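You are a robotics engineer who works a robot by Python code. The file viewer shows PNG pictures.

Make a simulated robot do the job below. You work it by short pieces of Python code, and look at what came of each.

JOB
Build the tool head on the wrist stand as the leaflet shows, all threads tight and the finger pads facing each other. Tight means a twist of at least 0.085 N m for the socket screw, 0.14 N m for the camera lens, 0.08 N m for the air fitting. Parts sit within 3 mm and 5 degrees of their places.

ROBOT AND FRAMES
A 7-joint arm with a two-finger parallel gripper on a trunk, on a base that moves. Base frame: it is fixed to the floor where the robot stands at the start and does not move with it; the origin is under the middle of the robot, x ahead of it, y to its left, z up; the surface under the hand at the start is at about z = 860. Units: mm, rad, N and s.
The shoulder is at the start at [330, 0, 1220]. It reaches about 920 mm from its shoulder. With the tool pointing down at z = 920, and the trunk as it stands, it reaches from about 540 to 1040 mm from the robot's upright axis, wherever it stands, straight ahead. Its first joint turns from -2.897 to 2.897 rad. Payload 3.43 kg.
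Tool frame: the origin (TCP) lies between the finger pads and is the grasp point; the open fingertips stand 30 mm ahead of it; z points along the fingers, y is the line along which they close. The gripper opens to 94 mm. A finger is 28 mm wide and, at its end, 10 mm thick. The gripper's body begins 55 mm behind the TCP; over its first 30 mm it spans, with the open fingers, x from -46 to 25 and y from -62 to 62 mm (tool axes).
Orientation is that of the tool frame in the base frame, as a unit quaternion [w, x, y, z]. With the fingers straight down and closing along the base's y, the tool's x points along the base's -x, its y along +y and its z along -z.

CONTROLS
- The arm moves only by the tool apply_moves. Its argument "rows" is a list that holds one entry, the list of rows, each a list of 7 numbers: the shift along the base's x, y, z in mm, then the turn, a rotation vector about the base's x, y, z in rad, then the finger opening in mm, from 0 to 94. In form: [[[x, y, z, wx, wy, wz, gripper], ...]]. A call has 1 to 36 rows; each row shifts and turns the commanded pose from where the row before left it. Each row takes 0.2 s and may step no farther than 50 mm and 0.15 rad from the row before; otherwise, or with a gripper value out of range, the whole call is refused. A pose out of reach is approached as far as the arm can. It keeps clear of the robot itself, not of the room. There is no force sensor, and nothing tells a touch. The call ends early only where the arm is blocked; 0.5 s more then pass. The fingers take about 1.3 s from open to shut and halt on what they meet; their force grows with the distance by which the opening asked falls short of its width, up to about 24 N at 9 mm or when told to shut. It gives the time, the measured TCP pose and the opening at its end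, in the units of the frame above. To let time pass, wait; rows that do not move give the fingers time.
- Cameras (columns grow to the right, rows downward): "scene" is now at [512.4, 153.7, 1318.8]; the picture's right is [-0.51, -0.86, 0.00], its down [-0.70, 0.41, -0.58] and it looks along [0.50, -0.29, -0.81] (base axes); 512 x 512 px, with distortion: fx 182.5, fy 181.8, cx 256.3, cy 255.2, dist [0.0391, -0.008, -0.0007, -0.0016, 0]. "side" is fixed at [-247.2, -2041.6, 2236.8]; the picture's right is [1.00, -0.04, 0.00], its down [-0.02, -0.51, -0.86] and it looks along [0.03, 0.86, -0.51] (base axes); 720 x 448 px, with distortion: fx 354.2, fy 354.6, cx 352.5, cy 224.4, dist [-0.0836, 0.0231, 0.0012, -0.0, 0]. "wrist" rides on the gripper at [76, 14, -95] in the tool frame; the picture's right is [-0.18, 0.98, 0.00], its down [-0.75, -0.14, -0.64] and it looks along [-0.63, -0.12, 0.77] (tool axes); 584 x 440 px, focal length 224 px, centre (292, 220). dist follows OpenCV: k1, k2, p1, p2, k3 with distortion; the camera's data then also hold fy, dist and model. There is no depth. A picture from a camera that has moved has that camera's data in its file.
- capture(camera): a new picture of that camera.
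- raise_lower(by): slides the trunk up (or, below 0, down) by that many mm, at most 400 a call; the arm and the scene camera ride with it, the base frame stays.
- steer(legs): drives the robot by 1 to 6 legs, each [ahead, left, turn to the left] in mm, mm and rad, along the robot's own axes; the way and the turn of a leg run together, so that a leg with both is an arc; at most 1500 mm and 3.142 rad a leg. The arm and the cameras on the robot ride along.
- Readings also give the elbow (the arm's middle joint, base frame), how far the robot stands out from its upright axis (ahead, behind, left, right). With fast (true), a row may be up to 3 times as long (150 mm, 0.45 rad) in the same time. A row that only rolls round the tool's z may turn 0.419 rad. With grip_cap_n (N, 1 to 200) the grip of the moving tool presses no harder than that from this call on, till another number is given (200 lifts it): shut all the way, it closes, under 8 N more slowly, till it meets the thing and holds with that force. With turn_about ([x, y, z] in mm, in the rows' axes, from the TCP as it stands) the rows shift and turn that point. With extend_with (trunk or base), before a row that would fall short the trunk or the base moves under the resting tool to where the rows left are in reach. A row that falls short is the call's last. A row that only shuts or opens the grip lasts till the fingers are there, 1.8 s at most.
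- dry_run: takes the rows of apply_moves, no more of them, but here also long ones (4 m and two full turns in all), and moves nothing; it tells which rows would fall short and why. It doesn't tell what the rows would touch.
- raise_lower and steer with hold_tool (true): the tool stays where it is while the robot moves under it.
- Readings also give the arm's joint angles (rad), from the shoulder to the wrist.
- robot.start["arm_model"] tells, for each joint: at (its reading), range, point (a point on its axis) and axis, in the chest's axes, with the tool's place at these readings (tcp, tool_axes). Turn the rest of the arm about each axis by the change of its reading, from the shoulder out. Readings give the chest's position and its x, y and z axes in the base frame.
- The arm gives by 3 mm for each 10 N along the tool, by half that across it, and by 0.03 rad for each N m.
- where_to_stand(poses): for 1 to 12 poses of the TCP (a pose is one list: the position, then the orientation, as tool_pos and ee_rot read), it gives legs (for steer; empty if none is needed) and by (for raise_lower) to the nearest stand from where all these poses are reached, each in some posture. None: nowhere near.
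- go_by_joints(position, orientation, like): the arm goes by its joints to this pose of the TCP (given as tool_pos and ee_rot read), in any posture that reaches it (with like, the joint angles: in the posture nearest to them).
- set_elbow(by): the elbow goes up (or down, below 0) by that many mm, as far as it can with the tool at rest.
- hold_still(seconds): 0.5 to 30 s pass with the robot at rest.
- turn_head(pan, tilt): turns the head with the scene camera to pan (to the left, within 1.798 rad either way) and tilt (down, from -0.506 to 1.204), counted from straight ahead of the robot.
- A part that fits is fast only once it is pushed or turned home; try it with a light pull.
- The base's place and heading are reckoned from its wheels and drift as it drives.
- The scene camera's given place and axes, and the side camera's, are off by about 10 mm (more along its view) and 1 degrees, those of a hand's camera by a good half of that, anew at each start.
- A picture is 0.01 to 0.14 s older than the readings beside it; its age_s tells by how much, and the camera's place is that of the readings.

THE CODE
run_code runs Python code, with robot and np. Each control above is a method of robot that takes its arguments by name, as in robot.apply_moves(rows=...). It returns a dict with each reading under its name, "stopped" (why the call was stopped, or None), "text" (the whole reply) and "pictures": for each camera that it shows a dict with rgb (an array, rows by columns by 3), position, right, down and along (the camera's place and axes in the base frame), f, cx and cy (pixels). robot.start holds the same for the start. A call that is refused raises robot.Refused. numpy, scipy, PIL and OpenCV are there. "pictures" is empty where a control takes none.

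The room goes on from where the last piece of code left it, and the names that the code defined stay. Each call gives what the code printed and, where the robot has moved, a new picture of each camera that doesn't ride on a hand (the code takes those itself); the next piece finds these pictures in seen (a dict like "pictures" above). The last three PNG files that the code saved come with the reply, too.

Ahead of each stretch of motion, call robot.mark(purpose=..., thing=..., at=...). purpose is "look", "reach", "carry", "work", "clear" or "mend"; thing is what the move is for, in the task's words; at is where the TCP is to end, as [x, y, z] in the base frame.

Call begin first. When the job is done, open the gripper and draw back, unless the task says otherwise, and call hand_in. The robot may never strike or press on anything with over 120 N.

Request:
begin()

```text
The code runs in /workdir/runs/start0.
clock: 0.0
tool_pos: [555.0, -348.8, 999.4]
ee_rot: [0.0, 0.001, 1.0, 0.0]
opening: 93.8
joint angles: [-1.189, -1.147, 1.78, 2.309, 1.375, -2.002, 0.267]
elbow: [236.4, -329.6, 1073.1]
trunk travel left (down, up): [-415.0, 195.0]
robot x, y, heading: [3.5, 0.9, 0.001]
stands out: [601.0, 450.0, 290.0, 411.0]
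chest position: [330.1, 0.4, 1219.1]
chest axes: [[1.0, 0.0, -0.0001], [0.0, 1.0, 0.0001], [0.0001, -0.0001, 1.0]]
head pan, tilt: [-0.531, 0.951]
at 0 s; pictures: scene, side
```

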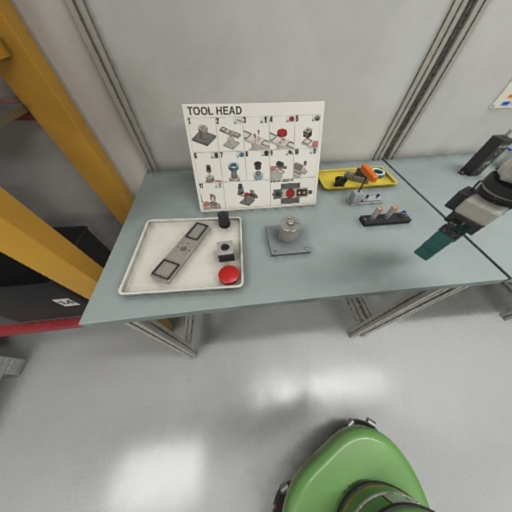

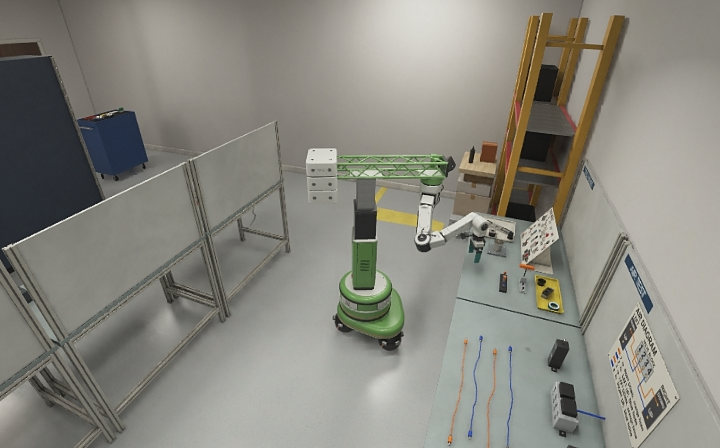

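```python
import numpy as np, cv2
from PIL import Image
print(robot.start.keys())
print({k:v for k,v in robot.start.items() if k not in ('pictures','text')})
for k,p in robot.start['pictures'].items():
    print(k,{a:b for a,b in p.items() if a!='rgb'})
s=robot.start['pictures']['scene']['rgb']
Image.fromarray(s[90:320,100:430]).resize((1320,920),Image.LANCZOS).save('a.png')
w=robot.capture(camera='wrist')
print(w['text'])
p=w['pictures']['wrist']
print({a:b for a,b in p.items() if a!='rgb'})
Image.fromarray(p['rgb']).resize((1168,880),Image.LANCZOS).save('b.png')
```

```text
dict_keys(['stopped', 'text', 'clock', 'tool_pos', 'ee_rot', 'opening', 'joint angles', 'elbow', 'trunk travel left (down, up)', 'robot x, y, heading', 'stands out', 'chest position', 'chest axes', 'head pan, tilt', 'pictures', 'arm_model'])
{'stopped': None, 'clock': 0.0, 'tool_pos': [555.0, -348.8, 999.4], 'ee_rot': [0.0, 0.001, 1.0, 0.0], 'opening': 93.8, 'joint angles': [-1.189, -1.147, 1.78, 2.309, 1.375, -2.002, 0.267], 'elbow': [236.4, -329.6, 1073.1], 'trunk travel left (down, up)': [-415.0, 195.0], 'robot x, y, heading': [3.5, 0.9, 0.001], 'stands out': [601.0, 450.0, 290.0, 411.0], 'chest position': [330.1, 0.4, 1219.1], 'chest axes': [[1.0, 0.0, -0.0001], [0.0, 1.0, 0.0001], [0.0001, -0.0001, 1.0]], 'head pan, tilt': [-0.531, 0.951], 'arm_model': {'at': [-1.18787, -1.14651, 1.78006, 2.30872, 1.37549, -2.00137, 0.26773], 'range': [[-2.86234, 2.86234], [-1.15192, 2.16421], [-2.56563, 2.56563], [0.03491, 2.56563], [-2.86234, 2.86234], [-2.00713, 2.00713], [-3.00197, 3.00197]], 'point': [[-0.1, 0.1, 100.3], [-0.1, 0.1, 0.3], [-38.0, -94.0, -45.6], [-93.6, -330.2, -145.3], [11.3, -339.7, -108.1], [224.5, -348.4, -14.8], [224.5, -348.4, -84.8]], 'axis': [[0.0001, -0.0001, -1.0], [0.9276, -0.3737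, 0.0001], [-0.3405, -0.8454, -0.4116], [-0.3433, -0.2958, 0.8914], [0.8767, 0.2396, 0.4171], [0.2639, -0.9645, -0.0006], [-0.0005, 0.0005, -1.0]], 'slides': [False, False, False, False, False, False, False], 'tcp': [224.4, -348.3, -219.8], 'tool_axes': [[-1.0, 0.0006, 0.0005], [0.0006, 1.0, 0.0005], [-0.0005, 0.0005, -1.0]]}}
scene {'position': array([ 512.4,  153.7, 1318.8]), 'right': array([-0.5057, -0.8627,  0.    ]), 'down': array([-0.702 ,  0.4115, -0.5813]), 'along': array([ 0.5015, -0.2939, -0.8137]), 'f': 182.5, 'cx': 256.3, 'cy': 255.2, 'fy': 181.8, 'dist': array([ 0.0391, -0.008 , -0.0007, -0.0016,  0.    ]), 'model': 'radial', 'age_s': 0.123}
wrist {'position': array([ 478.6, -334.5, 1094.2]), 'right': array([0.1851, 0.9827, 0.0014]), 'down': array([ 0.7539, -0.1429,  0.6412]), 'along': array([ 0.6303, -0.1177, -0.7674]), 'f': 224.2, 'cx': 292.0, 'cy': 220.0, 'age_s': 0.135}
side {'position': array([ -247.2, -2041.6,  2236.8]), 'right': array([ 0.9992, -0.0401,  0.    ]), 'down': array([-0.0205, -0.5107, -0.8595]), 'along': array([ 0.0345,  0.8588, -0.5111]), 'f': 354.2, 'cx': 352.5, 'cy': 224.4, 'fy': 354.6, 'dist': array([-0.0836,  0.0231,  0.0012, -0.    ,  0.    ]), 'model': 'radial', 'age_s': 0.107}
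taken
{'position': array([ 478.6, -334.5, 1094.2]), 'right': array([0.1851, 0.9827, 0.0014]), 'down': array([ 0.7539, -0.1429,  0.6412]), 'along': array([ 0.6303, -0.1177, -0.7674]), 'f': 224.2, 'cx': 292.0, 'cy': 220.0, 'age_s': 0.135}
at 0 s; pictures: a.png, b.png
```

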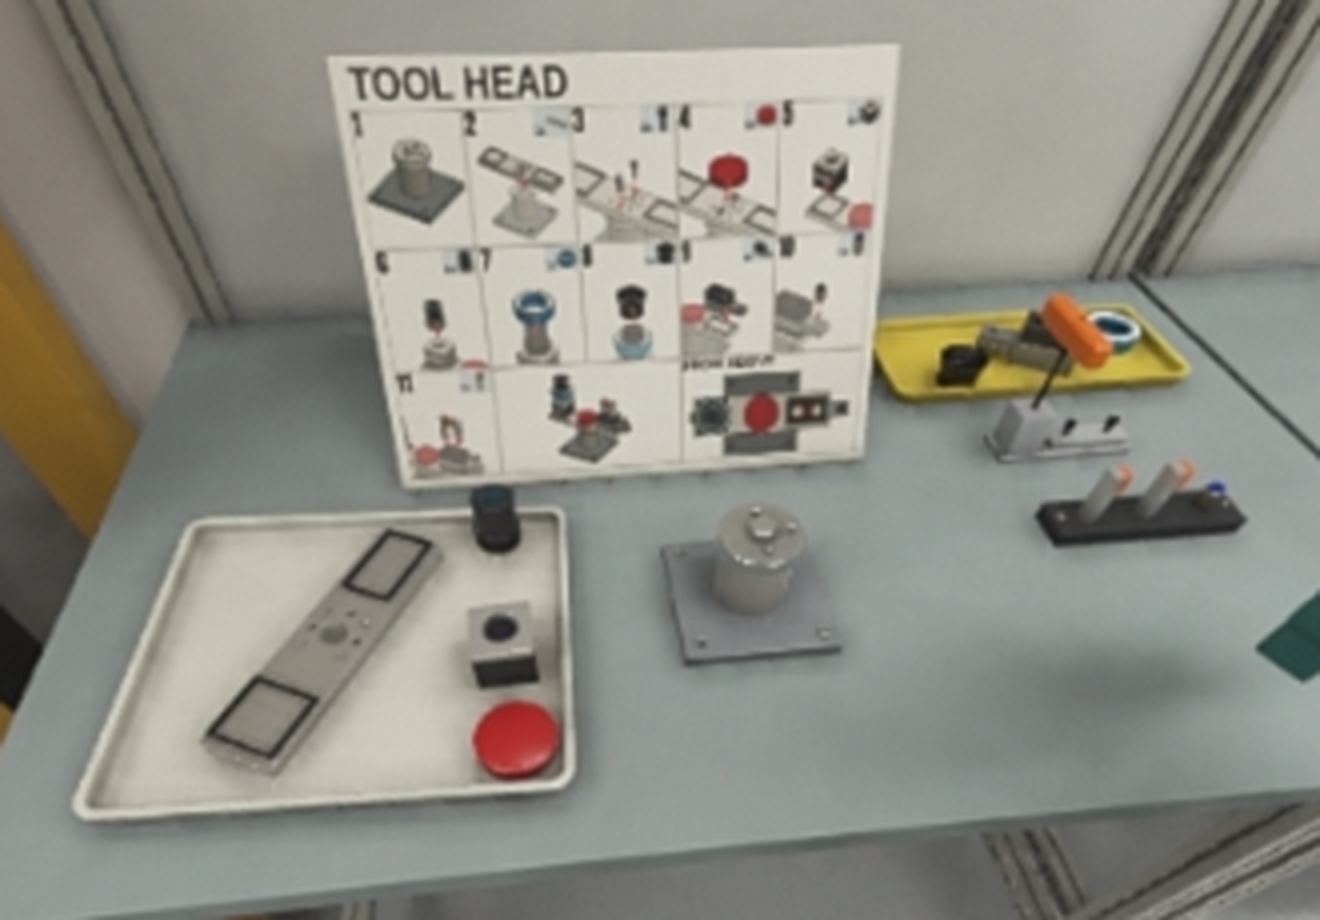

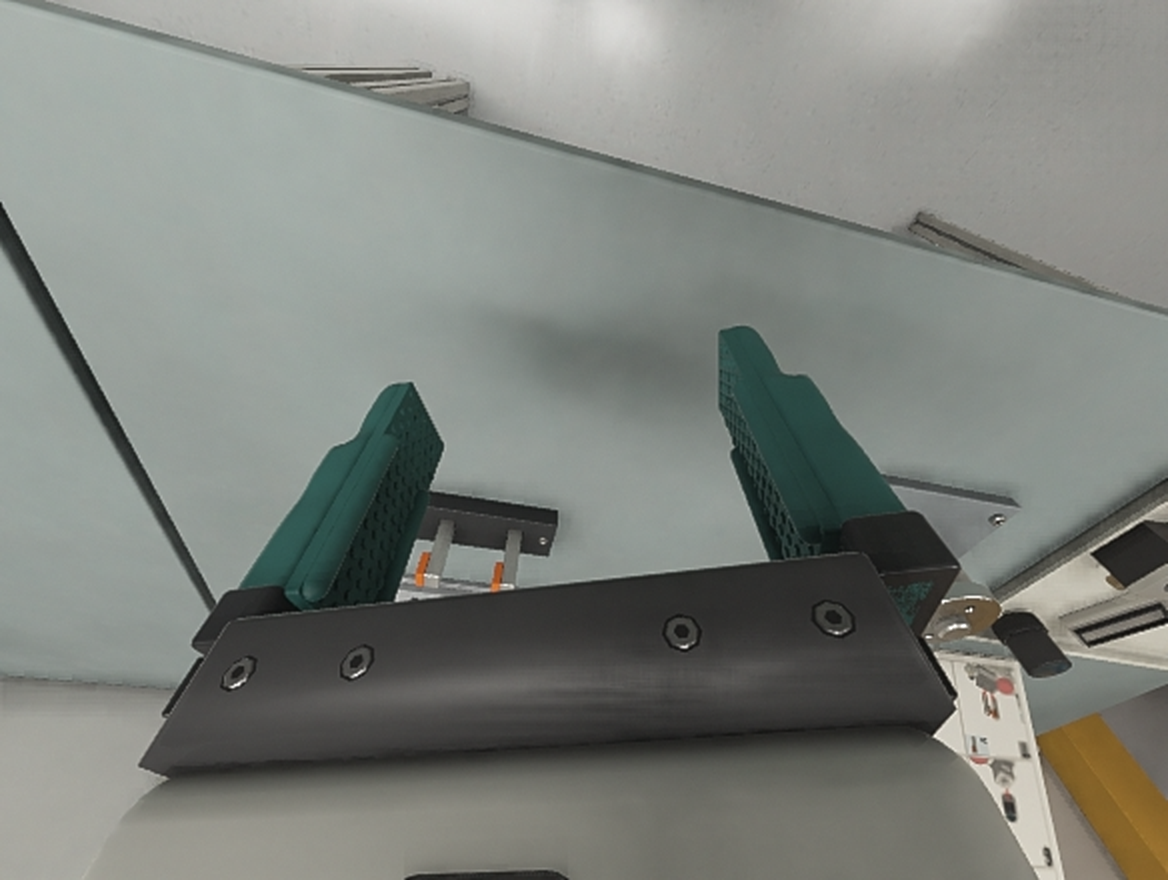

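```python
from scipy.spatial.transform import Rotation as Rot
def K_(p):
    return np.array([[p['f'],0,p['cx']],[0,p.get('fy',p['f']),p['cy']],[0,0,1.]])
def Rc(p): return np.array([p['right'],p['down'],p['along']]).T
def ray(p,u,v):
    if 'dist' in p:
        xy=cv2.undistortPointsIter(np.array([[[u,v]]],float),K_(p),np.array(p['dist'],float),None,None,(3,100,1e-9))[0,0]
    else: xy=np.array([(u-p['cx'])/p['f'],(v-p['cy'])/p['f']])
    d=Rc(p)@np.array([xy[0],xy[1],1.]); return d/np.linalg.norm(d)
def onz(p,u,v,z):
    d=ray(p,u,v); o=np.array(p['position']); return o+d*(z-o[2])/d[2]
def proj(p,P):
    P=np.atleast_2d(np.array(P,float)); c=(P-np.array(p['position']))@Rc(p)
    if 'dist' in p:
        return cv2.projectPoints(c,np.zeros(3),np.zeros(3),K_(p),np.array(p['dist'],float))[0][:,0]
    return np.c_[c[:,0]/c[:,2]*p['f']+p['cx'],c[:,1]/c[:,2]*p['f']+p['cy']]
def tri(obs):
    A=np.zeros((3,3));b=np.zeros(3)
    for p,u,v in obs:
        d=ray(p,u,v);M=np.eye(3)-np.outer(d,d);A+=M;b+=M@np.array(p['position'])
    X=np.linalg.solve(A,b)
    return X,[np.round(proj(p,X)[0]-[u,v],2) for p,u,v in obs]
np.set_printoptions(precision=2,suppress=True,linewidth=160)
S0=robot.start['pictures']['scene']; SD0=robot.start['pictures']['side']
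def c(u,v): return (u/4+100-0.375,v/4+90-0.375)
for n,(u,v,z) in dict(leafBL=(403,490,860),leafBR=(862,460,860),standFL=(686,662,866),standFR=(840,648,866),standBL=(662,545,866),top=(762,535,930),red=(517,738,875),cam=(500,628,895),lens=(497,540,862),plateA=(410,535,866),plateB=(240,760,866),ytray=(1030,360,862),hood=(962,370,870),ring=(1113,335,870),key=(1030,440,862),fing=(1130,515,870),tableFL=(0,920,860),tableFR=(1320,790,860)).items():
    print(n,onz(S0,*c(u,v),z))
Image.fromarray(SD0['rgb'][190:330,440:590]).resize((1200,1120),Image.LANCZOS).save('a.png')
```

```text
leafBL [1068.4    66.72  860.  ]
leafBR [ 887.12 -327.03  860.  ]
standFL [768.84 -49.   866.  ]
standFR [ 719.94 -158.69  866.  ]
standBL [883.5  -99.03 866.  ]
top [ 802.02 -133.13  930.  ]
red [768.47  91.89 875.  ]
cam [847.69  65.39 895.  ]
lens [964.37  19.67 862.  ]
plateA [1003.49   83.16  866.  ]
plateB [854.22 261.39 866.  ]
ytray [ 919.46 -585.87  862.  ]
hood [ 936.03 -499.95  870.  ]
ring [ 899.04 -683.49  870.  ]
key [ 825.12 -482.56  862.  ]
fing [ 703.75 -464.93  870.  ]
tableFL [820.3  410.16 860.  ]
tableFR [ 468.05 -360.29  860.  ]
at 0 s; pictures: a.png
```

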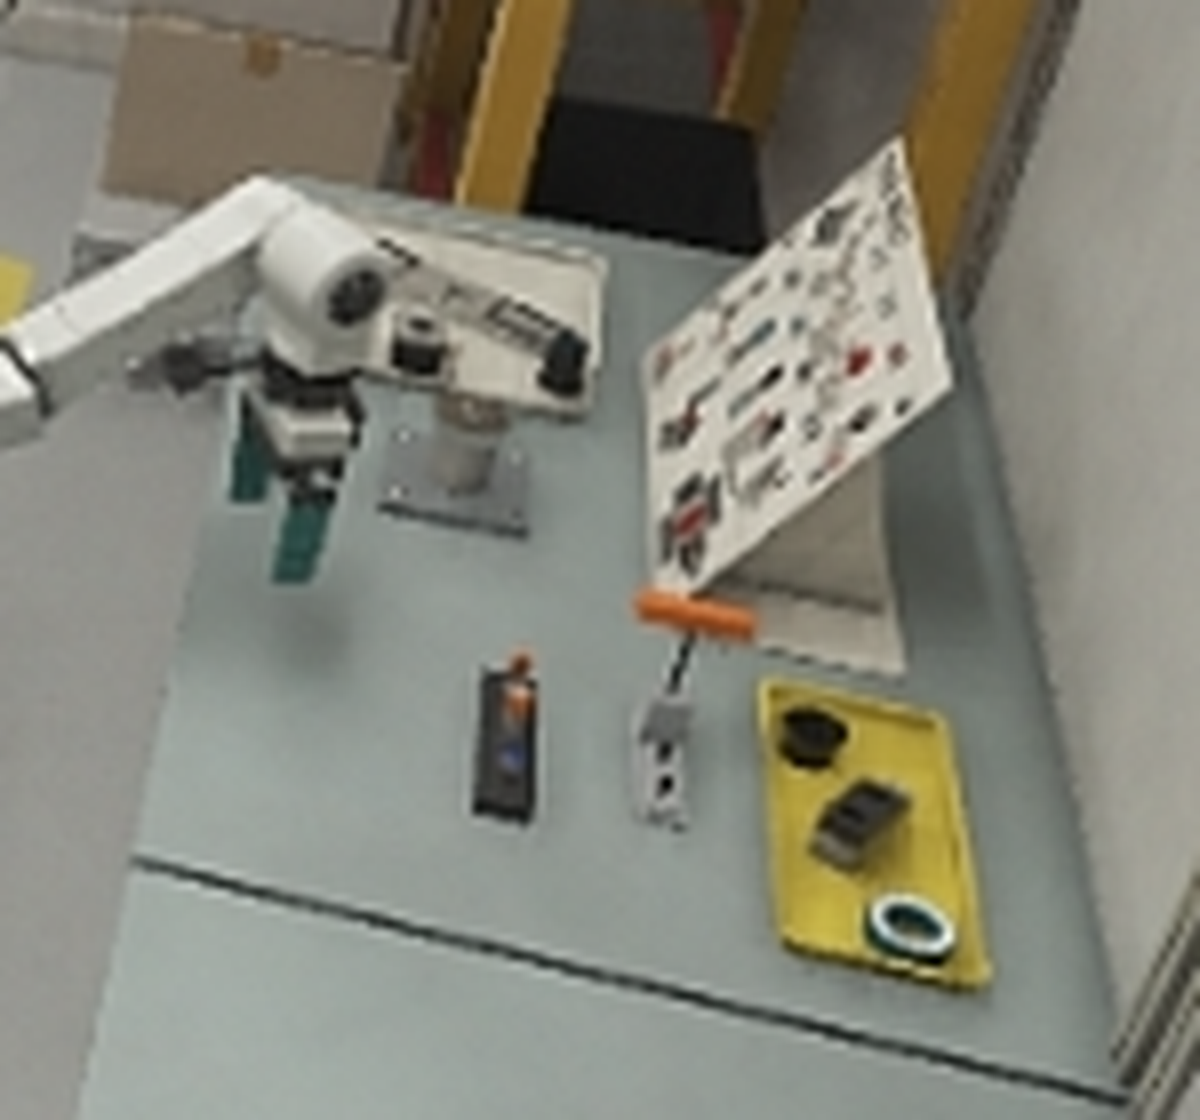

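```python
import time
def cs(u,v): return (u/8+440-0.44,v/8+190-0.44)
for n,a,b in [('TL',(328,58),(900,137)),('TR',(900,45),(950,385)),('BL',(403,490),(643,362)),('standtop',(762,530),(472,410)),('handle',(1078,330),(697,613)),('ring',(1113,326),(910,925)),('lens',(493,497),(565,335)),('standFR',(840,648),(380,505))]:
    print(n,tri([(S0,*c(*a)),(SD0,*cs(*b))]))
AM=robot.start['arm_model']
q0=np.array(AM['at']);PT=np.array(AM['point']);AX=np.array(AM['axis']);AX/=np.linalg.norm(AX,axis=1)[:,None];RG=np.array(AM['range'])
T0=np.eye(4);T0[:3,:3]=np.array(AM['tool_axes']).T;T0[:3,3]=AM['tcp']
def fk(q,full=False):
    T=np.eye(4);ps=[];axs=[]
    for i in range(7):
        ps.append(T[:3,:3]@PT[i]+T[:3,3]);axs.append(T[:3,:3]@AX[i])
        R=Rot.from_rotvec(AX[i]*(q[i]-q0[i])).as_matrix();A=np.eye(4);A[:3,:3]=R;A[:3,3]=PT[i]-R@PT[i];T=T@A
    T=T@T0
    return (T,np.array(ps),np.array(axs)) if full else T
print(fk(np.zeros(7),True))
nn=np.array([0.909,-0.416,0]);tt=np.array([0.416,0.909,0])
def qdown(yaw):
    R=Rot.from_rotvec([0,0,yaw])*Rot.from_quat([0,1,0,0]);x,y,z,w=R.as_quat();return [w,x,y,z]
P=[[899,-683,890],[929,172,885],[802,-133,950],[802,-133,1080],[768,92,890],[704,-465,900],[825,-482,1050]]
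r=robot.where_to_stand(poses=[p+qdown(-0.43) for p in P]);print(r['text'])
```

```text
TL (array([1204.65,   -1.07, 1131.45]), [array([-0.16, -0.27]), array([-0.02,  0.08])])
TR (array([1028.21, -389.78, 1131.24]), [array([-0.3 , -1.64]), array([-0.41,  0.57])])
BL (array([1068.74,   67.09,  862.54]), [array([-0.32, -0.55]), array([-0.2 ,  0.21])])
standtop (array([ 803.29, -128.64,  944.22]), [array([-0.78, -1.98]), array([-0.81,  0.48])])
handle (array([ 830.91, -462.58,  984.03]), [array([-0.66, -2.33]), array([-1.14,  0.74])])
ring (array([ 909.84, -684.46,  881.68]), [array([-0.45, -1.6 ]), array([-1.12,  0.66])])
lens (array([956.46,  19.35, 922.44]), [array([-0.66, -1.35]), array([-0.49,  0.43])])
standFR (array([ 725.36, -158.13,  871.42]), [array([-0.89, -2.19]), array([-1.03,  0.38])])
(array([[  -1.  ,   -0.  ,    0.  ,    0.  ],
       [  -0.  ,    1.  ,    0.  ,  -64.57],
       [  -0.  ,    0.  ,   -1.  , -904.64],
       [   0.  ,    0.  ,    0.  ,    1.  ]]), array([[  -0.1 ,    0.1 ,  100.3 ],
       [  -0.08,    0.1 ,    0.3 ],
       [   0.  ,    0.09, -111.05],
       [  37.52,   -0.01, -370.69],
       [  -0.02,    0.03, -475.9 ],
       [   0.01,  -64.56, -699.64],
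       [   0.03,  -64.61, -769.64]]), array([[ 0., -0., -1.],
       [-0., -1.,  0.],
       [ 0., -0., -1.],
       [-0., -1.,  0.],
       [ 0., -0., -1.],
       [-0., -1., -0.],
       [ 0.,  0., -1.]]))
legs: [[225.0, -225.0, 0.0]]
by: 0.0
at 0 s; pictures: scene, side
```

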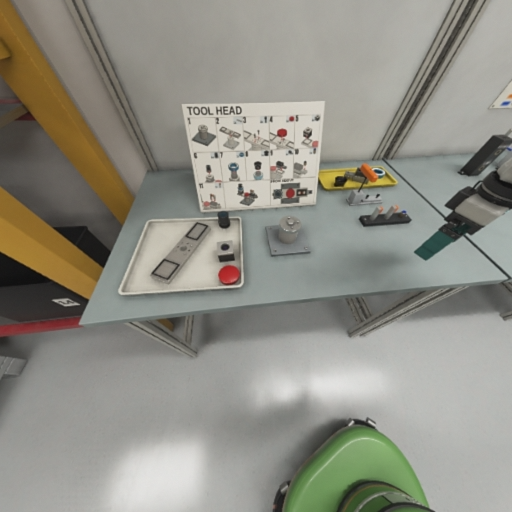

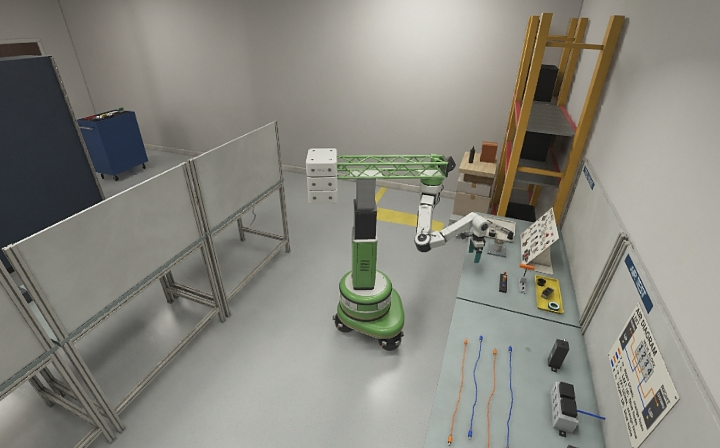

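```python
from scipy.optimize import least_squares
def Rdown(yaw): return (Rot.from_rotvec([0,0,yaw])*Rot.from_quat([0,1,0,0])).as_matrix()
MID=RG.mean(1);HALF=(RG[:,1]-RG[:,0])/2
def ik(p,R,qi,it=150,center=0.05):
    q=np.array(qi,float)
    for k in range(it):
        T,ps,axs=fk(q,True)
        e=np.r_[(p-T[:3,3])/300,Rot.from_matrix(R@T[:3,:3].T).as_rotvec()]
        J=np.r_[np.cross(axs,T[:3,3]-ps).T/300,axs.T]
        Ji=J.T@np.linalg.inv(J@J.T+1e-4*np.eye(6))
        u=(q-MID)/HALF; g=-(u**7)/HALF
        dq=Ji@e+((np.eye(7)-Ji@J)@g*center*6 if k<it-15 else 0)
        m=np.abs(dq).max()
        if m>0.3: dq*=0.3/m
        q=np.clip(q+dq,RG[:,0],RG[:,1])
    T=fk(q);err=np.linalg.norm(p-T[:3,3])+300*np.linalg.norm(Rot.from_matrix(R@T[:3,:3].T).as_rotvec())
    return q,err
tg={'ring':[905,-684,890],'plate':[929,172,890],'stand':[802,-130,960],'standhi':[802,-130,1090],'gripside':[802-35,-130-75,1000],'red':[768,92,890],'fing':[704,-465,910],'key':[830,-462,1050],'lens':[956,19,910]}
for (ns,ts,zs) in [(480,20,1220),(480,20,1320),(480,20,1400),(520,0,1320),(520,0,1400),(450,-40,1320)]:
    sh=nn*ns+tt*ts+[0,0,zs];Rb=Rot.from_rotvec([0,0,-0.43]).as_matrix()
    print(ns,ts,zs)
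    for n,p in tg.items():
        q,err=ik(Rb.T@(np.array(p)-sh),Rdown(0),q0,it=80)
        print('  ',n,q,round(err,1),'margin',np.round(np.minimum(q-RG[:,0],RG[:,1]-q)[:6].min(),2),'elbow',fk(q,True)[1][3]+[ns,ts,zs])
for n,(u,v,z) in dict(basefront=(363,420,100),basefront2=(355,428,250),legL=(195,355,0),legR=(352,335,0),legR2=(370,318,0)).items():
    P=onz(S0,u,v,z);print(n,P,P@nn,P@tt)
```

```text
480 20 1220
   ring [-2.48 -1.15  2.11  0.86  0.91 -1.66  0.05] 3.0 margin 0.0 elbow [ 773.66 -166.97 1087.06]
   plate [-2.86 -1.15  1.56  1.84  1.19 -1.65  2.12] 464.6 margin 0.0 elbow [ 815.85  -37.26 1069.01]
   stand [-2.63 -1.09  1.6   2.47  1.28 -1.96  1.89] 0.0 margin 0.05 elbow [ 785.51 -108.54 1049.71]
   standhi [-2.77 -1.15  2.05  2.46  1.75 -2.01  2.07] 97.8 margin 0.0 elbow [ 814.5   -73.84 1085.16]
   gripside [-2.4  -1.14  1.71  2.57  1.45 -2.01  1.81] 25.2 margin 0.0 elbow [ 754.19 -182.79 1069.82]
   red [-2.86 -1.    1.48  2.28  1.06 -1.87  2.3 ] 247.9 margin 0.0 elbow [ 787.95  -29.42 1016.11]
   fing [-1.66 -1.02  1.5   2.35  1.12 -1.9   0.81] 0.0 margin 0.1 elbow [ 544.05 -290.03 1023.46]
   key [-2.14 -1.15  1.95  2.09  1.42 -2.01  0.98] 59.1 margin 0.0 elbow [ 694.22 -251.98 1082.16]
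   lens [-2.86 -1.15  1.62  1.83  1.21 -1.7   1.81] 234.1 margin 0.0 elbow [ 816.7   -37.54 1071.01]
480 20 1320
   ring [-2.64 -1.15  1.74  0.4   1.27 -1.3  -0.09] 59.9 margin 0.0 elbow [ 796.86 -112.29 1175.2 ]
   plate [-2.86 -1.01  1.48  1.7   1.   -1.56  2.03] 475.0 margin 0.0 elbow [ 789.63  -29.9  1118.78]
   stand [-2.54 -0.94  1.33  2.35  0.95 -1.86  1.73] 0.0 margin 0.15 elbow [ 741.89 -117.26 1093.27]
   standhi [-2.66 -1.13  1.7   2.49  1.39 -1.99  1.94] 0.0 margin 0.02 elbow [ 796.52 -103.71 1167.12]
   gripside [-2.28 -1.    1.35  2.53  1.06 -1.91  1.64] 0.0 margin 0.04 elbow [ 708.45 -189.67 1113.39]
   red [-2.17  0.69  1.37  1.74 -0.7  -1.83  0.64] 0.0 margin 0.18 elbow [ 374.54  241.7  1039.53]
   fing [-1.58 -0.88  1.28  2.19  0.85 -1.77  0.66] 0.0 margin 0.24 elbow [ 518.79 -258.22 1075.21]
   key [-2.07 -1.08  1.75  2.06  1.19 -1.94  0.88] 0.0 margin 0.07 elbow [ 671.3  -250.98 1150.22]
   lens [-2.86 -1.05  1.5   1.7   1.05 -1.57  1.73] 242.6 margin 0.0 elbow [ 798.58  -32.41 1133.94]
480 20 1400
   ring [-2.51 -1.15  1.33  0.63  1.52 -1.1   0.06] 50.0 margin 0.0 elbow [ 772.66 -147.52 1241.42]
   plate [-2.86 -0.87  1.45  1.53  0.87 -1.45  1.95] 494.1 margin 0.0 elbow [ 760.79  -21.76 1158.66]
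   stand [-2.46 -0.79  1.18  2.19  0.73 -1.76  1.58] 0.0 margin 0.24 elbow [ 698.25 -113.69 1129.25]
   standhi [-2.58 -1.02  1.46  2.42  1.11 -1.91  1.82] 0.0 margin 0.1 elbow [ 765.03 -114.42 1201.18]
   gripside [-2.19 -0.88  1.13  2.39  0.8  -1.81  1.5 ] 0.0 margin 0.18 elbow [ 667.23 -184.91 1151.45]
   red [-1.67  0.18  0.44  1.69 -0.08 -1.85  1.21] 0.0 margin 0.16 elbow [ 486.43  119.8  1041.05]
   fing [-1.53 -0.76  1.17  2.01  0.69 -1.64  0.54] 0.0 margin 0.36 elbow [ 505.69 -224.98 1120.45]
   key [-2.04 -0.96  1.61  1.98  1.02 -1.83  0.79] 0.0 margin 0.18 elbow [ 651.23 -235.95 1190.24]
   lens [-2.86 -0.92  1.46  1.54  0.92 -1.46  1.65] 263.0 margin 0.0 elbow [ 771.98  -24.91 1172.91]
520 0 1320
   ring [-2.36 -0.99  1.94  1.03  0.89 -1.54  0.14] 0.0 margin 0.16 elbow [ 769.78 -198.28 1127.29]
   plate [-2.86 -0.98  1.47  1.75  0.97 -1.59  2.13] 512.3 margin 0.0 elbow [ 824.29  -48.39 1110.45]
   stand [-2.6  -0.93  1.28  2.41  0.93 -1.87  1.87] 0.0 margin 0.14 elbow [ 787.34 -118.89 1089.3 ]
   standhi [-2.74 -1.13  1.68  2.55  1.4  -1.99  2.09] 0.0 margin 0.01 elbow [ 845.16  -97.73 1166.41]
   gripside [-2.33 -0.99  1.28  2.57  1.03 -1.93  1.79] 27.8 margin 0.0 elbow [ 755.49 -195.56 1107.56]
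   red [-1.95  0.31  0.69  1.82 -0.22 -2.01  1.18] 22.4 margin 0.0 elbow [490.56 139.21 975.58]
   fing [-1.48 -0.88  1.15  2.32  0.8  -1.78  0.73] 0.0 margin 0.23 elbow [ 528.31 -278.15 1072.2 ]
   key [-2.01 -1.07  1.68  2.22  1.22 -1.94  0.99] 0.0 margin 0.06 elbow [ 693.86 -280.67 1147.23]
   lens [-2.86 -1.02  1.49  1.77  1.02 -1.6   1.84] 270.2 margin 0.0 elbow [ 832.96  -50.83 1124.23]
520 0 1400
   ring [-2.5  -0.99  1.85  0.69  0.99 -1.29  0.04] 0.0 margin 0.16 elbow [ 793.86 -161.48 1205.68]
   plate [-1.49  0.84  0.74  0.72 -0.53 -1.43  1.03] 0.0 margin 0.58 elbow [ 568.    291.5  1172.67]
   stand [-2.5  -0.77  1.12  2.25  0.69 -1.79  1.7 ] 0.0 margin 0.22 elbow [ 736.73 -120.25 1121.83]
   standhi [-2.65 -1.01  1.42  2.49  1.1  -1.92  1.96] 0.0 margin 0.08 elbow [ 812.46 -112.92 1198.6 ]
   gripside [-2.22 -0.87  1.04  2.46  0.75 -1.83  1.62] 0.0 margin 0.1 elbow [ 710.2  -196.4  1146.88]
   red [-1.54  0.16  0.17  1.69 -0.03 -1.85  1.36] 0.0 margin 0.16 elbow [ 529.75   97.16 1040.4 ]
   fing [-1.41 -0.76  1.02  2.13  0.63 -1.65  0.6 ] 0.0 margin 0.35 elbow [ 511.79 -243.07 1117.72]
   key [-1.96 -0.96  1.51  2.13  1.02 -1.84  0.9 ] 0.0 margin 0.17 elbow [ 670.48 -265.91 1186.74]
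   lens [-2.86 -0.88  1.45  1.6   0.88 -1.5   1.74] 285.1 margin 0.0 elbow [ 803.47  -42.5  1161.94]
450 -40 1320
   ring [-2.86 -1.15  1.52  0.14  1.6  -1.24 -0.13] 117.5 margin 0.0 elbow [ 785.29  -97.14 1167.72]
   plate [-2.86 -1.06  1.49  1.57  1.06 -1.5   2.03] 588.4 margin 0.0 elbow [ 769.85  -92.79 1136.23]
   stand [-2.75 -0.95  1.47  2.17  0.99 -1.83  1.73] 0.0 margin 0.11 elbow [ 740.53 -118.69 1100.37]
   standhi [-2.84 -1.14  1.75  2.29  1.35 -1.98  1.9 ] 0.0 margin 0.01 elbow [ 785.93 -106.14 1172.85]
   gripside [-2.51 -1.    1.46  2.37  1.08 -1.89  1.69] 0.0 margin 0.11 elbow [ 722.19 -193.68 1117.19]
   red [-1.97  0.87  1.35  1.47 -0.85 -1.67  0.62] 0.0 margin 0.34 elbow [ 370.6   240.81 1088.03]
   fing [-1.78 -0.88  1.31  2.16  0.86 -1.76  0.82] 0.0 margin 0.24 elbow [ 542.45 -305.63 1075.62]
   key [-2.25 -1.08  1.78  1.98  1.18 -1.93  0.96] 0.0 margin 0.07 elbow [ 686.65 -274.2  1152.67]
   lens [-2.86 -1.11  1.51  1.54  1.11 -1.5   1.73] 374.7 margin 0.0 elbow [ 778.94  -95.35 1153.87]
basefront [ 140.46 -234.83  100.  ] 225.3686625348975 -155.02321962086577
basefront2 [ 185.91 -137.84  250.  ] 226.3330937525085 -47.96163580488995
legL [849.72 403.65   0.  ] 604.480573936701 720.4004500883163
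legR [ 432.51 -542.4     0.  ] 618.7955047285549 -313.117621741692
legR2 [ 449.19 -737.82    0.  ] 715.2471715219759 -483.8139666924904
at 0 s; pictures: none, as the robot has not moved
```

```python
qf=np.array([1.2,1.3,-1.5,2.0,1.3,-1.7,0.5])
for (ns,ts,zs) in [(480,20,1220),(500,0,1220),(500,0,1300),(520,0,1360)]:
    sh=nn*ns+tt*ts+[0,0,zs];Rb=Rot.from_rotvec([0,0,-0.43]).as_matrix()
    print(ns,ts,zs)
    for n,p in tg.items():
        q,err=ik(Rb.T@(np.array(p)-sh),Rdown(0),qf,it=80)
        print('  ',n,q,round(err,1),'margin',np.round(np.minimum(q-RG[:,0],RG[:,1]-q)[:6].min(),2),'elbow',fk(q,True)[1][3]+[ns,ts,zs])
Image.fromarray(SD0['rgb'][130:370,290:590]).resize((1200,960),Image.LANCZOS).save('a.png')
```

```text
480 20 1220
   ring [ 0.76  1.36 -1.58  0.92  1.41 -1.44  0.18] 0.0 margin 0.57 elbow [ 769.83 -201.66 1144.01]
   plate [-0.42  1.37 -1.68  1.49  1.38 -1.45  1.94] 0.0 margin 0.56 elbow [ 795.44  202.87 1142.34]
   stand [ 0.49  1.58 -1.78  2.48  1.41 -1.44  1.99] 0.0 margin 0.09 elbow [ 824.36 -122.62 1214.31]
   standhi [ 0.52  1.76 -1.39  2.46  1.83 -1.54  1.96] 0.0 margin 0.1 elbow [ 813.89 -127.14 1296.62]
   gripside [ 0.77  1.65 -1.67  2.57  1.52 -1.45  1.84] 30.3 margin 0.0 elbow [ 772.79 -209.39 1244.94]
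   red [-0.15  1.37 -1.84  2.21  1.25 -1.48  2.4 ] 0.0 margin 0.36 elbow [ 832.49  108.66 1137.3 ]
   fing [ 1.43  1.48 -1.88  2.36  1.28 -1.42  0.97] 0.0 margin 0.21 elbow [ 568.07 -339.5  1175.93]
   key [ 1.1   1.7  -1.56  2.09  1.69 -1.51  0.98] 0.0 margin 0.46 elbow [ 679.75 -290.83 1269.66]
   lens [-0.05  1.44 -1.74  1.75  1.41 -1.43  1.83] 0.0 margin 0.57 elbow [ 844.72   75.24 1166.32]
500 0 1220
   ring [ 0.85  1.37 -1.63  1.15  1.42 -1.43  0.31] 0.0 margin 0.57 elbow [ 767.31 -248.82 1145.53]
   plate [-0.49  1.37 -1.67  1.45  1.38 -1.45  1.96] 0.0 margin 0.56 elbow [ 802.43  203.22 1141.14]
   stand [ 0.42  1.57 -1.78  2.49  1.4  -1.44  2.08] 0.0 margin 0.07 elbow [ 853.56 -117.92 1213.48]
   standhi [ 0.45  1.76 -1.39  2.48  1.83 -1.53  2.04] 0.0 margin 0.09 elbow [ 843.26 -123.26 1297.41]
   gripside [ 0.7   1.65 -1.67  2.57  1.52 -1.46  1.95] 53.3 margin 0.0 elbow [ 807.35 -209.52 1244.62]
   red [-0.22  1.36 -1.83  2.17  1.26 -1.48  2.44] 0.0 margin 0.39 elbow [ 844.16  115.5  1135.37]
   fing [ 1.43  1.48 -1.91  2.44  1.25 -1.42  1.05] 0.0 margin 0.12 elbow [ 585.44 -360.   1174.88]
   key [ 1.11  1.7  -1.55  2.17  1.69 -1.51  1.06] 0.0 margin 0.39 elbow [ 698.12 -311.71 1270.71]
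   lens [-0.1   1.44 -1.73  1.75  1.41 -1.43  1.87] 0.0 margin 0.57 elbow [ 861.15   74.73 1165.74]
500 0 1300
   ring [ 0.78  1.22 -1.58  0.97  1.28 -1.37  0.23] 0.0 margin 0.64 elbow [ 773.54 -218.32 1171.97]
   plate [-0.53  1.16 -1.61  1.31  1.18 -1.44  1.87] 0.0 margin 0.57 elbow [ 774.95  204.11 1152.73]
   stand [ 0.43  1.38 -1.96  2.41  1.15 -1.46  2.04] 0.0 margin 0.15 elbow [ 843.   -119.09 1215.86]
   standhi [ 0.43  1.66 -1.64  2.51  1.57 -1.46  2.07] 0.0 margin 0.06 elbow [ 851.57 -119.98 1331.31]
   gripside [ 0.69  1.49 -1.94  2.57  1.21 -1.46  1.94] 17.2 margin 0.0 elbow [ 807.12 -206.53 1255.9 ]
   red [-0.2   1.12 -1.88  2.05  1.03 -1.53  2.33] 0.0 margin 0.48 elbow [ 815.42   98.85 1127.84]
   fing [ 1.46  1.27 -2.05  2.32  1.02 -1.45  0.97] 0.0 margin 0.24 elbow [ 571.9  -343.48 1174.52]
   key [ 1.09  1.59 -1.72  2.17  1.5  -1.43  1.08] 0.0 margin 0.4 elbow [ 702.98 -312.65 1302.13]
   lens [-0.11  1.24 -1.74  1.64  1.22 -1.43  1.81] 0.0 margin 0.57 elbow [ 841.78   76.74 1172.66]
520 0 1360
   ring [ 0.79  1.11 -1.57  0.93  1.19 -1.3   0.2 ] 0.0 margin 0.7 elbow [ 780.91 -208.96 1195.3 ]
   plate [-0.59  1.02 -1.54  1.21  1.04 -1.41  1.83] 0.0 margin 0.6 elbow [ 761.77  207.36 1166.42]
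   stand [ 0.46  1.19 -2.08  2.35  0.95 -1.51  2.01] 0.0 margin 0.21 elbow [ 837.78 -120.48 1207.12]
   standhi [ 0.41  1.55 -1.82  2.53  1.35 -1.45  2.14] 0.0 margin 0.03 elbow [ 874.97 -112.62 1343.65]
   gripside [ 0.71  1.32 -2.11  2.55  0.98 -1.5   1.93] 0.0 margin 0.01 elbow [ 809.44 -206.54 1248.4 ]
   red [-0.18  0.89 -1.88  1.94  0.83 -1.58  2.23] 0.0 margin 0.43 elbow [ 789.07   86.74 1117.22]
   fing [ 1.56  1.09 -2.16  2.25  0.84 -1.48  0.87] 0.0 margin 0.32 elbow [ 554.24 -319.41 1171.13]
   key [ 1.13  1.48 -1.84  2.2   1.34 -1.41  1.1 ] 0.0 margin 0.37 elbow [ 710.79 -317.13 1315.82]
   lens [-0.13  1.07 -1.72  1.58  1.06 -1.44  1.78] 0.0 margin 0.57 elbow [ 834.39   78.27 1175.81]
at 0 s; pictures: a.png
```

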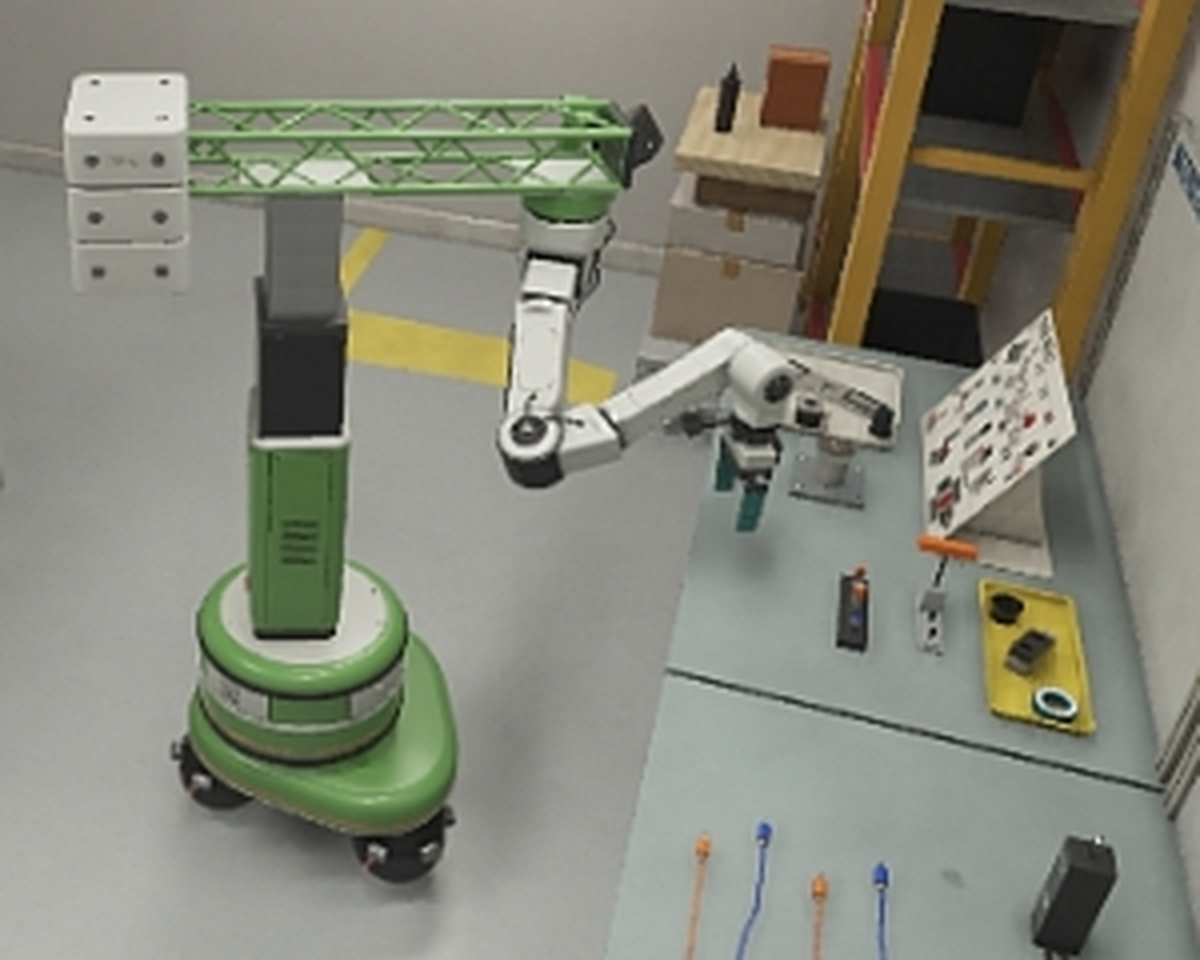

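```python
YAW0=-0.43
def Rpose(yaw,pitch=0.0):
    # pitch: fingers lean forward (towards heading yaw)
    return (Rot.from_rotvec([0,0,yaw])*Rot.from_rotvec([0,-pitch,0])*Rot.from_quat([0,1,0,0])).as_matrix()
def quat(R): x,y,z,w=Rot.from_matrix(R).as_quat(); return [w,x,y,z]
def Rq(q): return Rot.from_quat([q[1],q[2],q[3],q[0]]).as_matrix()
def TB(n,t,z): return nn*n+tt*t+np.array([0,0,z])
W0=w['pictures']['wrist'];Rt0=Rq(robot.start['ee_rot'])
camR=Rt0.T@Rc(W0);camT=Rt0.T@(W0['position']-np.array(robot.start['tool_pos']));print(camR,camT)
def vcam(p,R):
    M=R@camR;return dict(position=p+R@camT,right=M[:,0],down=M[:,1],along=M[:,2],f=224.2,cx=292,cy=220)
LF=np.array([[1068,67,862],[890,-325,862],[1028,-390,1131],[1205,-1,1131]],float)
def lf(a,b): return (LF[0]*(1-a)+LF[1]*a)*(1-b)+(LF[3]*(1-a)+LF[2]*a)*b
for (n,t,z,pi) in [(975,275,1110,0.95),(950,275,1060,0.8),(900,275,1010,0.65)]:
    p=TB(n,t,z);R=Rpose(YAW0,pi);v=vcam(p,R)
    print('tip clearance',(943+0.567*((p+R[:,2]*30)[2]-862)-(p+R[:,2]*30)@nn)*0.87,'cam',v['position']@nn,v['position'][2])
    for b in (0,0.29,0.58,0.87): print(b,proj(v,[lf(0.02,b),lf(0.5,b),lf(0.98,b)]).round(0).tolist())
sh=np.array(robot.start['chest position'])
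p=TB(975,275,1110);R=Rpose(YAW0,0.95)
q1,err=ik(p-sh,R,qf);print(q1,err)
for s in np.linspace(0,1,11):
    T,ps,_=fk(q0*(1-s)+q1*s,True);f=lambda P:np.array([(P+sh)@nn,(P+sh)@tt,(P+sh)[2]]).round(0)
    print(round(s,1),f(ps[3]),f(ps[5]),f(T[:3,3]))
```

```text
[[-0.18 -0.75 -0.63]
 [ 0.98 -0.14 -0.12]
 [-0.   -0.64  0.77]] [ 76.43  14.15 -94.8 ]
tip clearance 65.22705739373647 cam 852.8363960324991 1102.9754729448596
0 [[1105.0, -1037.0], [214.0, -525.0], [-228.0, -271.0]]
0.29 [[731.0, -239.0], [274.0, -93.0], [-31.0, 3.0]]
0.58 [[608.0, 26.0], [299.0, 92.0], [68.0, 141.0]]
0.87 [[546.0, 158.0], [313.0, 195.0], [127.0, 224.0]]
tip clearance 63.102255730184076 cam 828.168222153334 1071.2213839496055
0 [[694.0, -261.0], [271.0, -120.0], [-17.0, -24.0]]
0.29 [[612.0, -11.0], [296.0, 62.0], [61.0, 116.0]]
0.58 [[564.0, 136.0], [312.0, 178.0], [113.0, 210.0]]
0.87 [[532.0, 232.0], [322.0, 258.0], [151.0, 279.0]]
tip clearance 83.36492066231442 cam 781.2388132948743 1039.2152868627118
0 [[562.0, 4.0], [297.0, 64.0], [92.0, 111.0]]
0.29 [[543.0, 128.0], [311.0, 168.0], [125.0, 199.0]]
0.58 [[529.0, 224.0], [322.0, 250.0], [153.0, 271.0]]
0.87 [[517.0, 300.0], [331.0, 317.0], [176.0, 331.0]]
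[ 0.94  1.38 -1.51  1.79  0.49 -1.38  1.31] 5.353223754076974e-13
0.0 [ 352. -201. 1074.] [ 649.  -86. 1204.] [649. -86. 999.]
0.1 [ 289. -151.  983.] [ 621.  -90. 1050.] [584. -40. 855.]
0.2 [254. -68. 912.] [594. -27. 934.] [542.  72. 763.]
0.3 [257.  27. 866.] [597.  78. 880.] [544. 214. 737.]
0.4 [300. 114. 847.] [632. 186. 895.] [590. 346. 774.]
0.5 [371. 176. 855.] [682. 270. 965.] [659. 440. 854.]
0.6 [457. 201. 887.] [ 726.  319. 1063.] [730. 489. 949.]
0.7 [539. 187. 938.] [ 751.  342. 1157.] [ 794.  498. 1032.]
0.8 [ 602.  139. 1002.] [ 764.  346. 1221.] [ 854.  470. 1085.]
0.9 [ 636.   70. 1074.] [ 780.  329. 1242.] [ 916.  400. 1107.]
1.0 [ 636.   -9. 1153.] [ 808.  275. 1229.] [ 974.  275. 1110.]
at 0 s; pictures: none, as the robot has not moved
```

```python
ST=dict(robot.start)
CMD={'p':np.array(ST['tool_pos'],float),'R':Rq(ST['ee_rot']),'g':94.0}
def mkrows(p0,R0,way,g0,step=45,rstep=0.14):
    # way: list of (p,R,g[,step]); straight pieces
    rows=[];p=np.array(p0,float);R=R0;g=g0
    for wv in way:
        p1=np.array(wv[0],float);R1=wv[1] if wv[1] is not None else R;g1=wv[2] if wv[2] is not None else g
        st=wv[3] if len(wv)>3 else step
        rv=Rot.from_matrix(R1@R.T).as_rotvec()
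        n=max(1,int(np.ceil(np.linalg.norm(p1-p)/st-1e-9)),int(np.ceil(np.linalg.norm(rv)/rstep-1e-9)))
        for i in range(n): rows.append([float(x) for x in np.r_[(p1-p)/n,rv/n,g1]])
        p,R,g=p1,R1,g1
    return rows,p,R,g
pA=TB(820,30,1150);RA=Rpose(-0.2,1.0)
rows,_,_,_=mkrows(CMD['p'],CMD['R'],[(pA,RA,94)],94)
print(robot.dry_run(rows=[rows])['text'])
qA,err=ik(pA-sh,RA,q0,center=0.0);print(qA,err)
for pB,RB,qi in [(TB(790,400,1150),Rpose(YAW0,0.95),[0.5,0.9,-1.2,2.0,0.5,-1.3,1.3]),(TB(800,250,1150),Rpose(YAW0,0.95),[0.8,0.7,-1.2,2.0,0.5,-1.3,1.3])]:
    qB,err=ik(pB-sh,RB,qi,center=0);print(qB,err)
    for s in np.linspace(0,1,7):
        T,ps,_=fk(qA*(1-s)+qB*s,True);f=lambda P:np.array([(P+sh)@nn,(P+sh)@tt,(P+sh)[2]]).round(0)
        print(round(s,1),f(ps[3]),f(ps[5]),f(T[:3,3]))
```

```text
every row is in reach
[-1.51 -0.97  2.02  2.37  0.79 -1.45  0.53] 1.0272848718697938e-13
[ 0.66  1.32 -1.42  2.19  0.45 -2.01  1.55] 0.003700378628692446
0.0 [ 445. -144. 1023.] [ 652.   -9. 1261.] [ 819.   30. 1150.]
0.2 [338. -64. 908.] [ 634.   23. 1056.] [726.  89. 885.]
0.3 [309.  79. 851.] [615. 158. 980.] [654. 284. 823.]
0.5 [374. 206. 861.] [ 635.  294. 1062.] [660. 455. 939.]
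0.7 [496. 253. 924.] [ 640.  362. 1213.] [ 686.  523. 1094.]
0.8 [ 608.  205. 1021.] [ 611.  397. 1303.] [ 717.  509. 1168.]
1.0 [ 660.   89. 1135.] [ 623.  400. 1269.] [ 789.  400. 1150.]
[ 0.99  1.07 -1.27  2.39  0.34 -1.98  1.16] 6.962558845072064e-13
0.0 [ 445. -144. 1023.] [ 652.   -9. 1261.] [ 819.   30. 1150.]
0.2 [327. -79. 918.] [ 621.   -4. 1075.] [725.  47. 907.]
0.3 [289.  49. 857.] [598.  91. 997.] [666. 193. 833.]
0.5 [350. 161. 851.] [ 625.  188. 1050.] [696. 328. 917.]
0.7 [467. 191. 890.] [ 650.  232. 1175.] [ 747.  371. 1061.]
0.8 [569. 123. 962.] [ 639.  248. 1271.] [ 777.  344. 1153.]
1.0 [ 599.   -9. 1052.] [ 633.  250. 1269.] [ 799.  250. 1150.]
at 0 s; pictures: scene, side
```

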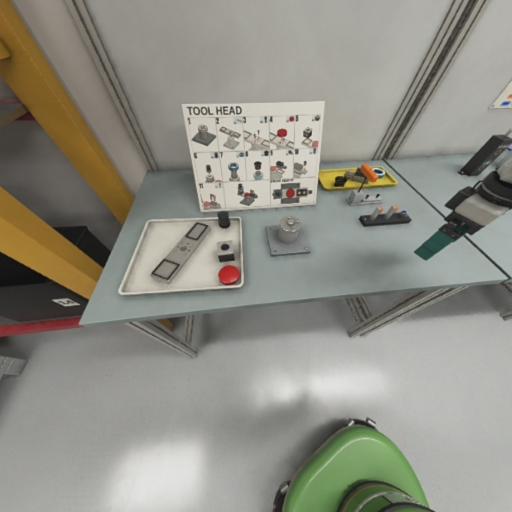

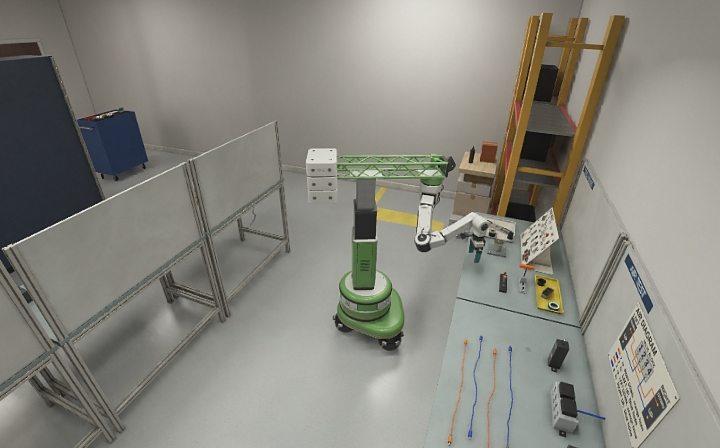

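```python
LOG=[]
def upd(r):
    global ST
    ST=r; LOG.append({k:v for k,v in r.items() if k not in('pictures','text')}); return r
def sync():
    CMD['p']=np.array(ST['tool_pos'],float);CMD['R']=Rq(ST['ee_rot'])
def tb(P): P=np.array(P,float);return np.array([P@nn,P@tt,P[2]])
def rep():
    R=Rq(ST['ee_rot'])
    print('t',ST['clock'],'tcp',np.array(ST['tool_pos']),'err',np.array(ST['tool_pos'])-CMD['p'],'rerr(mrad)',1000*Rot.from_matrix(R@CMD['R'].T).as_rotvec(),'open',ST['opening'],'q',np.array(ST['joint angles']),'stopped',ST['stopped'])
def go(way,step=45,rstep=0.14,extra=0,**kw):
    rows,p,R,g=mkrows(CMD['p'],CMD['R'],way,CMD['g'],step,rstep)
    rows+= [[0,0,0,0,0,0,g]]*extra
    while rows:
        r=upd(robot.apply_moves(rows=[rows[:36]],**kw));rows=rows[36:]
        if r['stopped']:
            print('STOPPED',r['text']);sync();CMD['g']=g;rep();return r
    CMD.update(p=p,R=R,g=g);rep();return r
robot.mark(purpose='look',thing='leaflet',at=TB(975,275,1110).tolist())
r=go([(pA,RA,94)]);print(r['text'])
try:
    r=upd(robot.go_by_joints(position=TB(790,400,1150).tolist(),orientation=quat(Rpose(YAW0,0.95)),like=[0.66,1.32,-1.42,2.19,0.45,-1.95,1.55]));print(r['text']);sync()
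except robot.Refused as e: print('refused',e)
```

```text
t 2.1 tcp [ 757.7 -315.4 1149. ] err [-0.16 -1.55 -1.  ] rerr(mrad) [ 1.69 -2.07  0.2 ] open 93.8 q [-1.53 -0.94  2.05  2.37  0.78 -1.47  0.51] stopped None
clock: 2.1
tool_pos: [757.7, -315.4, 1149.0]
ee_rot: [0.478, 0.088, 0.873, -0.047]
opening: 93.8
joint angles: [-1.532, -0.944, 2.049, 2.365, 0.782, -1.473, 0.51]
elbow: [353.3, -314.1, 1016.9]
joints allow a turn about the tool's z of: [2.793, -3.665]
trunk travel left (down, up): [-415.0, 195.0]
robot x, y, heading: [3.5, 0.9, 0.001]
stands out: [801.0, 450.0, 290.0, 393.0]
chest position: [330.1, 0.4, 1218.8]
chest axes: [[1.0, 0.0, -0.0001], [0.0, 1.0, 0.0001], [0.0001, -0.0001, 1.0]]
head pan, tilt: [-0.531, 0.949]
refused it found no way there; nothing moved
at 2 s; pictures: scene, side
```

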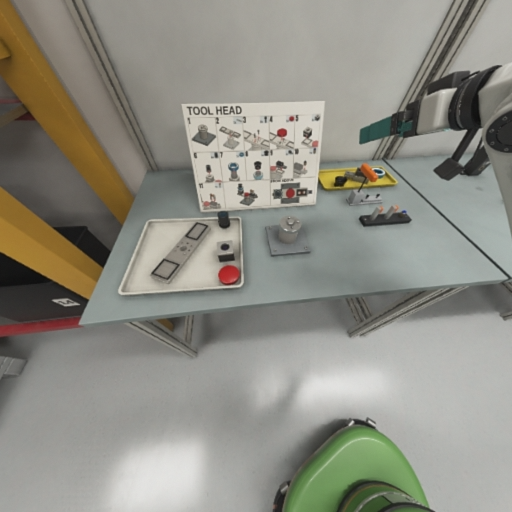

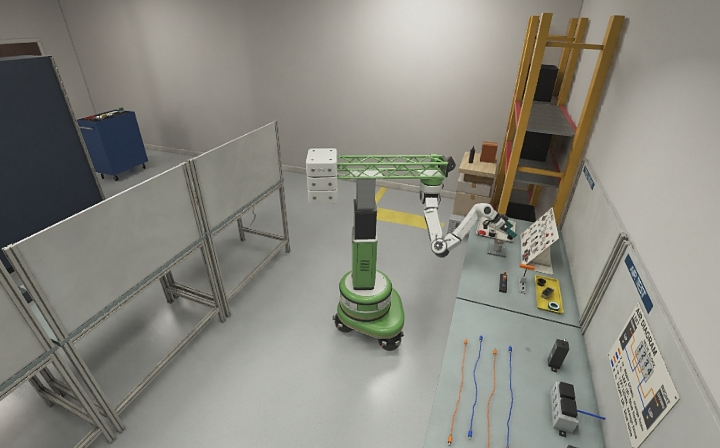

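```python
from scipy.optimize import minimize
W1=robot.capture(camera='wrist')['pictures']['wrist'];Image.fromarray(W1['rgb'][::-1,::-1]).resize((1168,880),Image.LANCZOS).save('a.png')
qA=np.array(ST['joint angles']);sh=np.array(ST['chest position'])
pB=TB(800,420,1130);RB=Rpose(YAW0,0.85)
def seg(qa,qb,n=9):
    Ts=[fk(qa*(1-s)+qb*s,True) for s in np.linspace(0,1,n)]
    P=np.array([T[0][:3,3]+sh for T in Ts]);d=P[-1]-P[0];L=np.linalg.norm(d)+1e-9;d/=L
    s=np.clip((P-P[0])@d,0,L);dev=np.linalg.norm(P-P[0]-s[:,None]*d,axis=1).max()
    return min(P[0,2],P[-1,2])-P[:,2].min(),dev,P,Ts
def cost(x):
    qM,qB=x[:7],x[7:];T=fk(qB)
    c_=np.sum((T[:3,3]+sh-pB)**2)/400+np.sum(Rot.from_matrix(RB@T[:3,:3].T).as_rotvec()**2)*100
    for a,b in((qA,qM),(qM,qB)):
        sk,dev,P,Ts=seg(a,b,6)
        c_+=max(0,sk-25)**2/30+max(0,dev-130)**2/30+np.sum(np.maximum(0,1060-P[:,2])**2)/100+np.sum(np.maximum(0,P[:,2]-1180)**2)/100+np.sum((a-b)**2)*0.2
    c_+=max(0,0.6-qB[1])**2*50
    return c_
x0=np.r_[-0.6,0.0,0.5,2.4,0.2,-1.2,1.0, 0.6,1.0,-1.1,2.1,0.4,-1.9,1.5]
bn=[(lo+0.08,hi-0.08) for lo,hi in RG]*2
res=minimize(cost,x0,method='L-BFGS-B',bounds=bn,options=dict(maxiter=60));print(res.fun,res.x)
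qM,qB=res.x[:7],res.x[7:]
for a,b in((qA,qM),(qM,qB)):
    sk,dev,P,Ts=seg(a,b,7);print(sk,dev)
    for T,ps,_ in Ts: print(tb(ps[3]+sh).round(),tb(ps[5]+sh).round(),tb(T[:3,3]+sh).round(),tb(T[:3,2]))
```

```text
1.9476424158052086 [-0.79  0.42  1.75  2.48  0.15 -0.67  0.88 -0.39  0.77  0.03  1.87 -0.62 -1.89  0.37]
24.86623775172029 54.53016758648819
[ 449. -137. 1016.] [ 651.   -9. 1260.] [ 819.   30. 1149.] [ 0.82  0.19 -0.54]
[ 400. -100.  950.] [ 628.  -38. 1197.] [ 808.    3. 1107.] [ 0.88  0.2  -0.44]
[361. -42. 898.] [ 600.  -50. 1142.] [ 792.  -17. 1078.] [ 0.94  0.16 -0.31]
[338.  31. 864.] [ 573.  -47. 1097.] [ 775.  -35. 1063.] [ 0.98  0.06 -0.17]
[333. 111. 849.] [ 551.  -33. 1066.] [ 755.  -52. 1060.] [ 1.   -0.09 -0.03]
[349. 191. 853.] [ 536.  -14. 1049.] [ 732.  -71. 1068.] [ 0.95 -0.28  0.09]
[384. 262. 878.] [ 529.    6. 1045.] [ 704.  -94. 1085.] [ 0.85 -0.49  0.19]
25.23341932512335 108.26817559624904
[384. 262. 878.] [ 529.    6. 1045.] [ 704.  -94. 1085.] [ 0.85 -0.49  0.19]
[404. 282. 891.] [ 590.   58. 1062.] [ 788.    3. 1063.] [ 0.96 -0.27  0.  ]
[424. 300. 907.] [ 639.  122. 1094.] [ 841.  113. 1059.] [ 0.98 -0.04 -0.17]
[443. 316. 925.] [ 671.  192. 1137.] [ 863.  218. 1070.] [ 0.94  0.13 -0.33]
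[461. 329. 943.] [ 683.  268. 1186.] [ 859.  308. 1088.] [ 0.86  0.19 -0.48]
[478. 339. 960.] [ 674.  344. 1231.] [ 835.  375. 1109.] [ 0.79  0.15 -0.6 ]
[494. 345. 978.] [ 646.  419. 1265.] [ 800.  419. 1129.] [ 0.75 -0.   -0.66]
at 2 s; pictures: a.png
```

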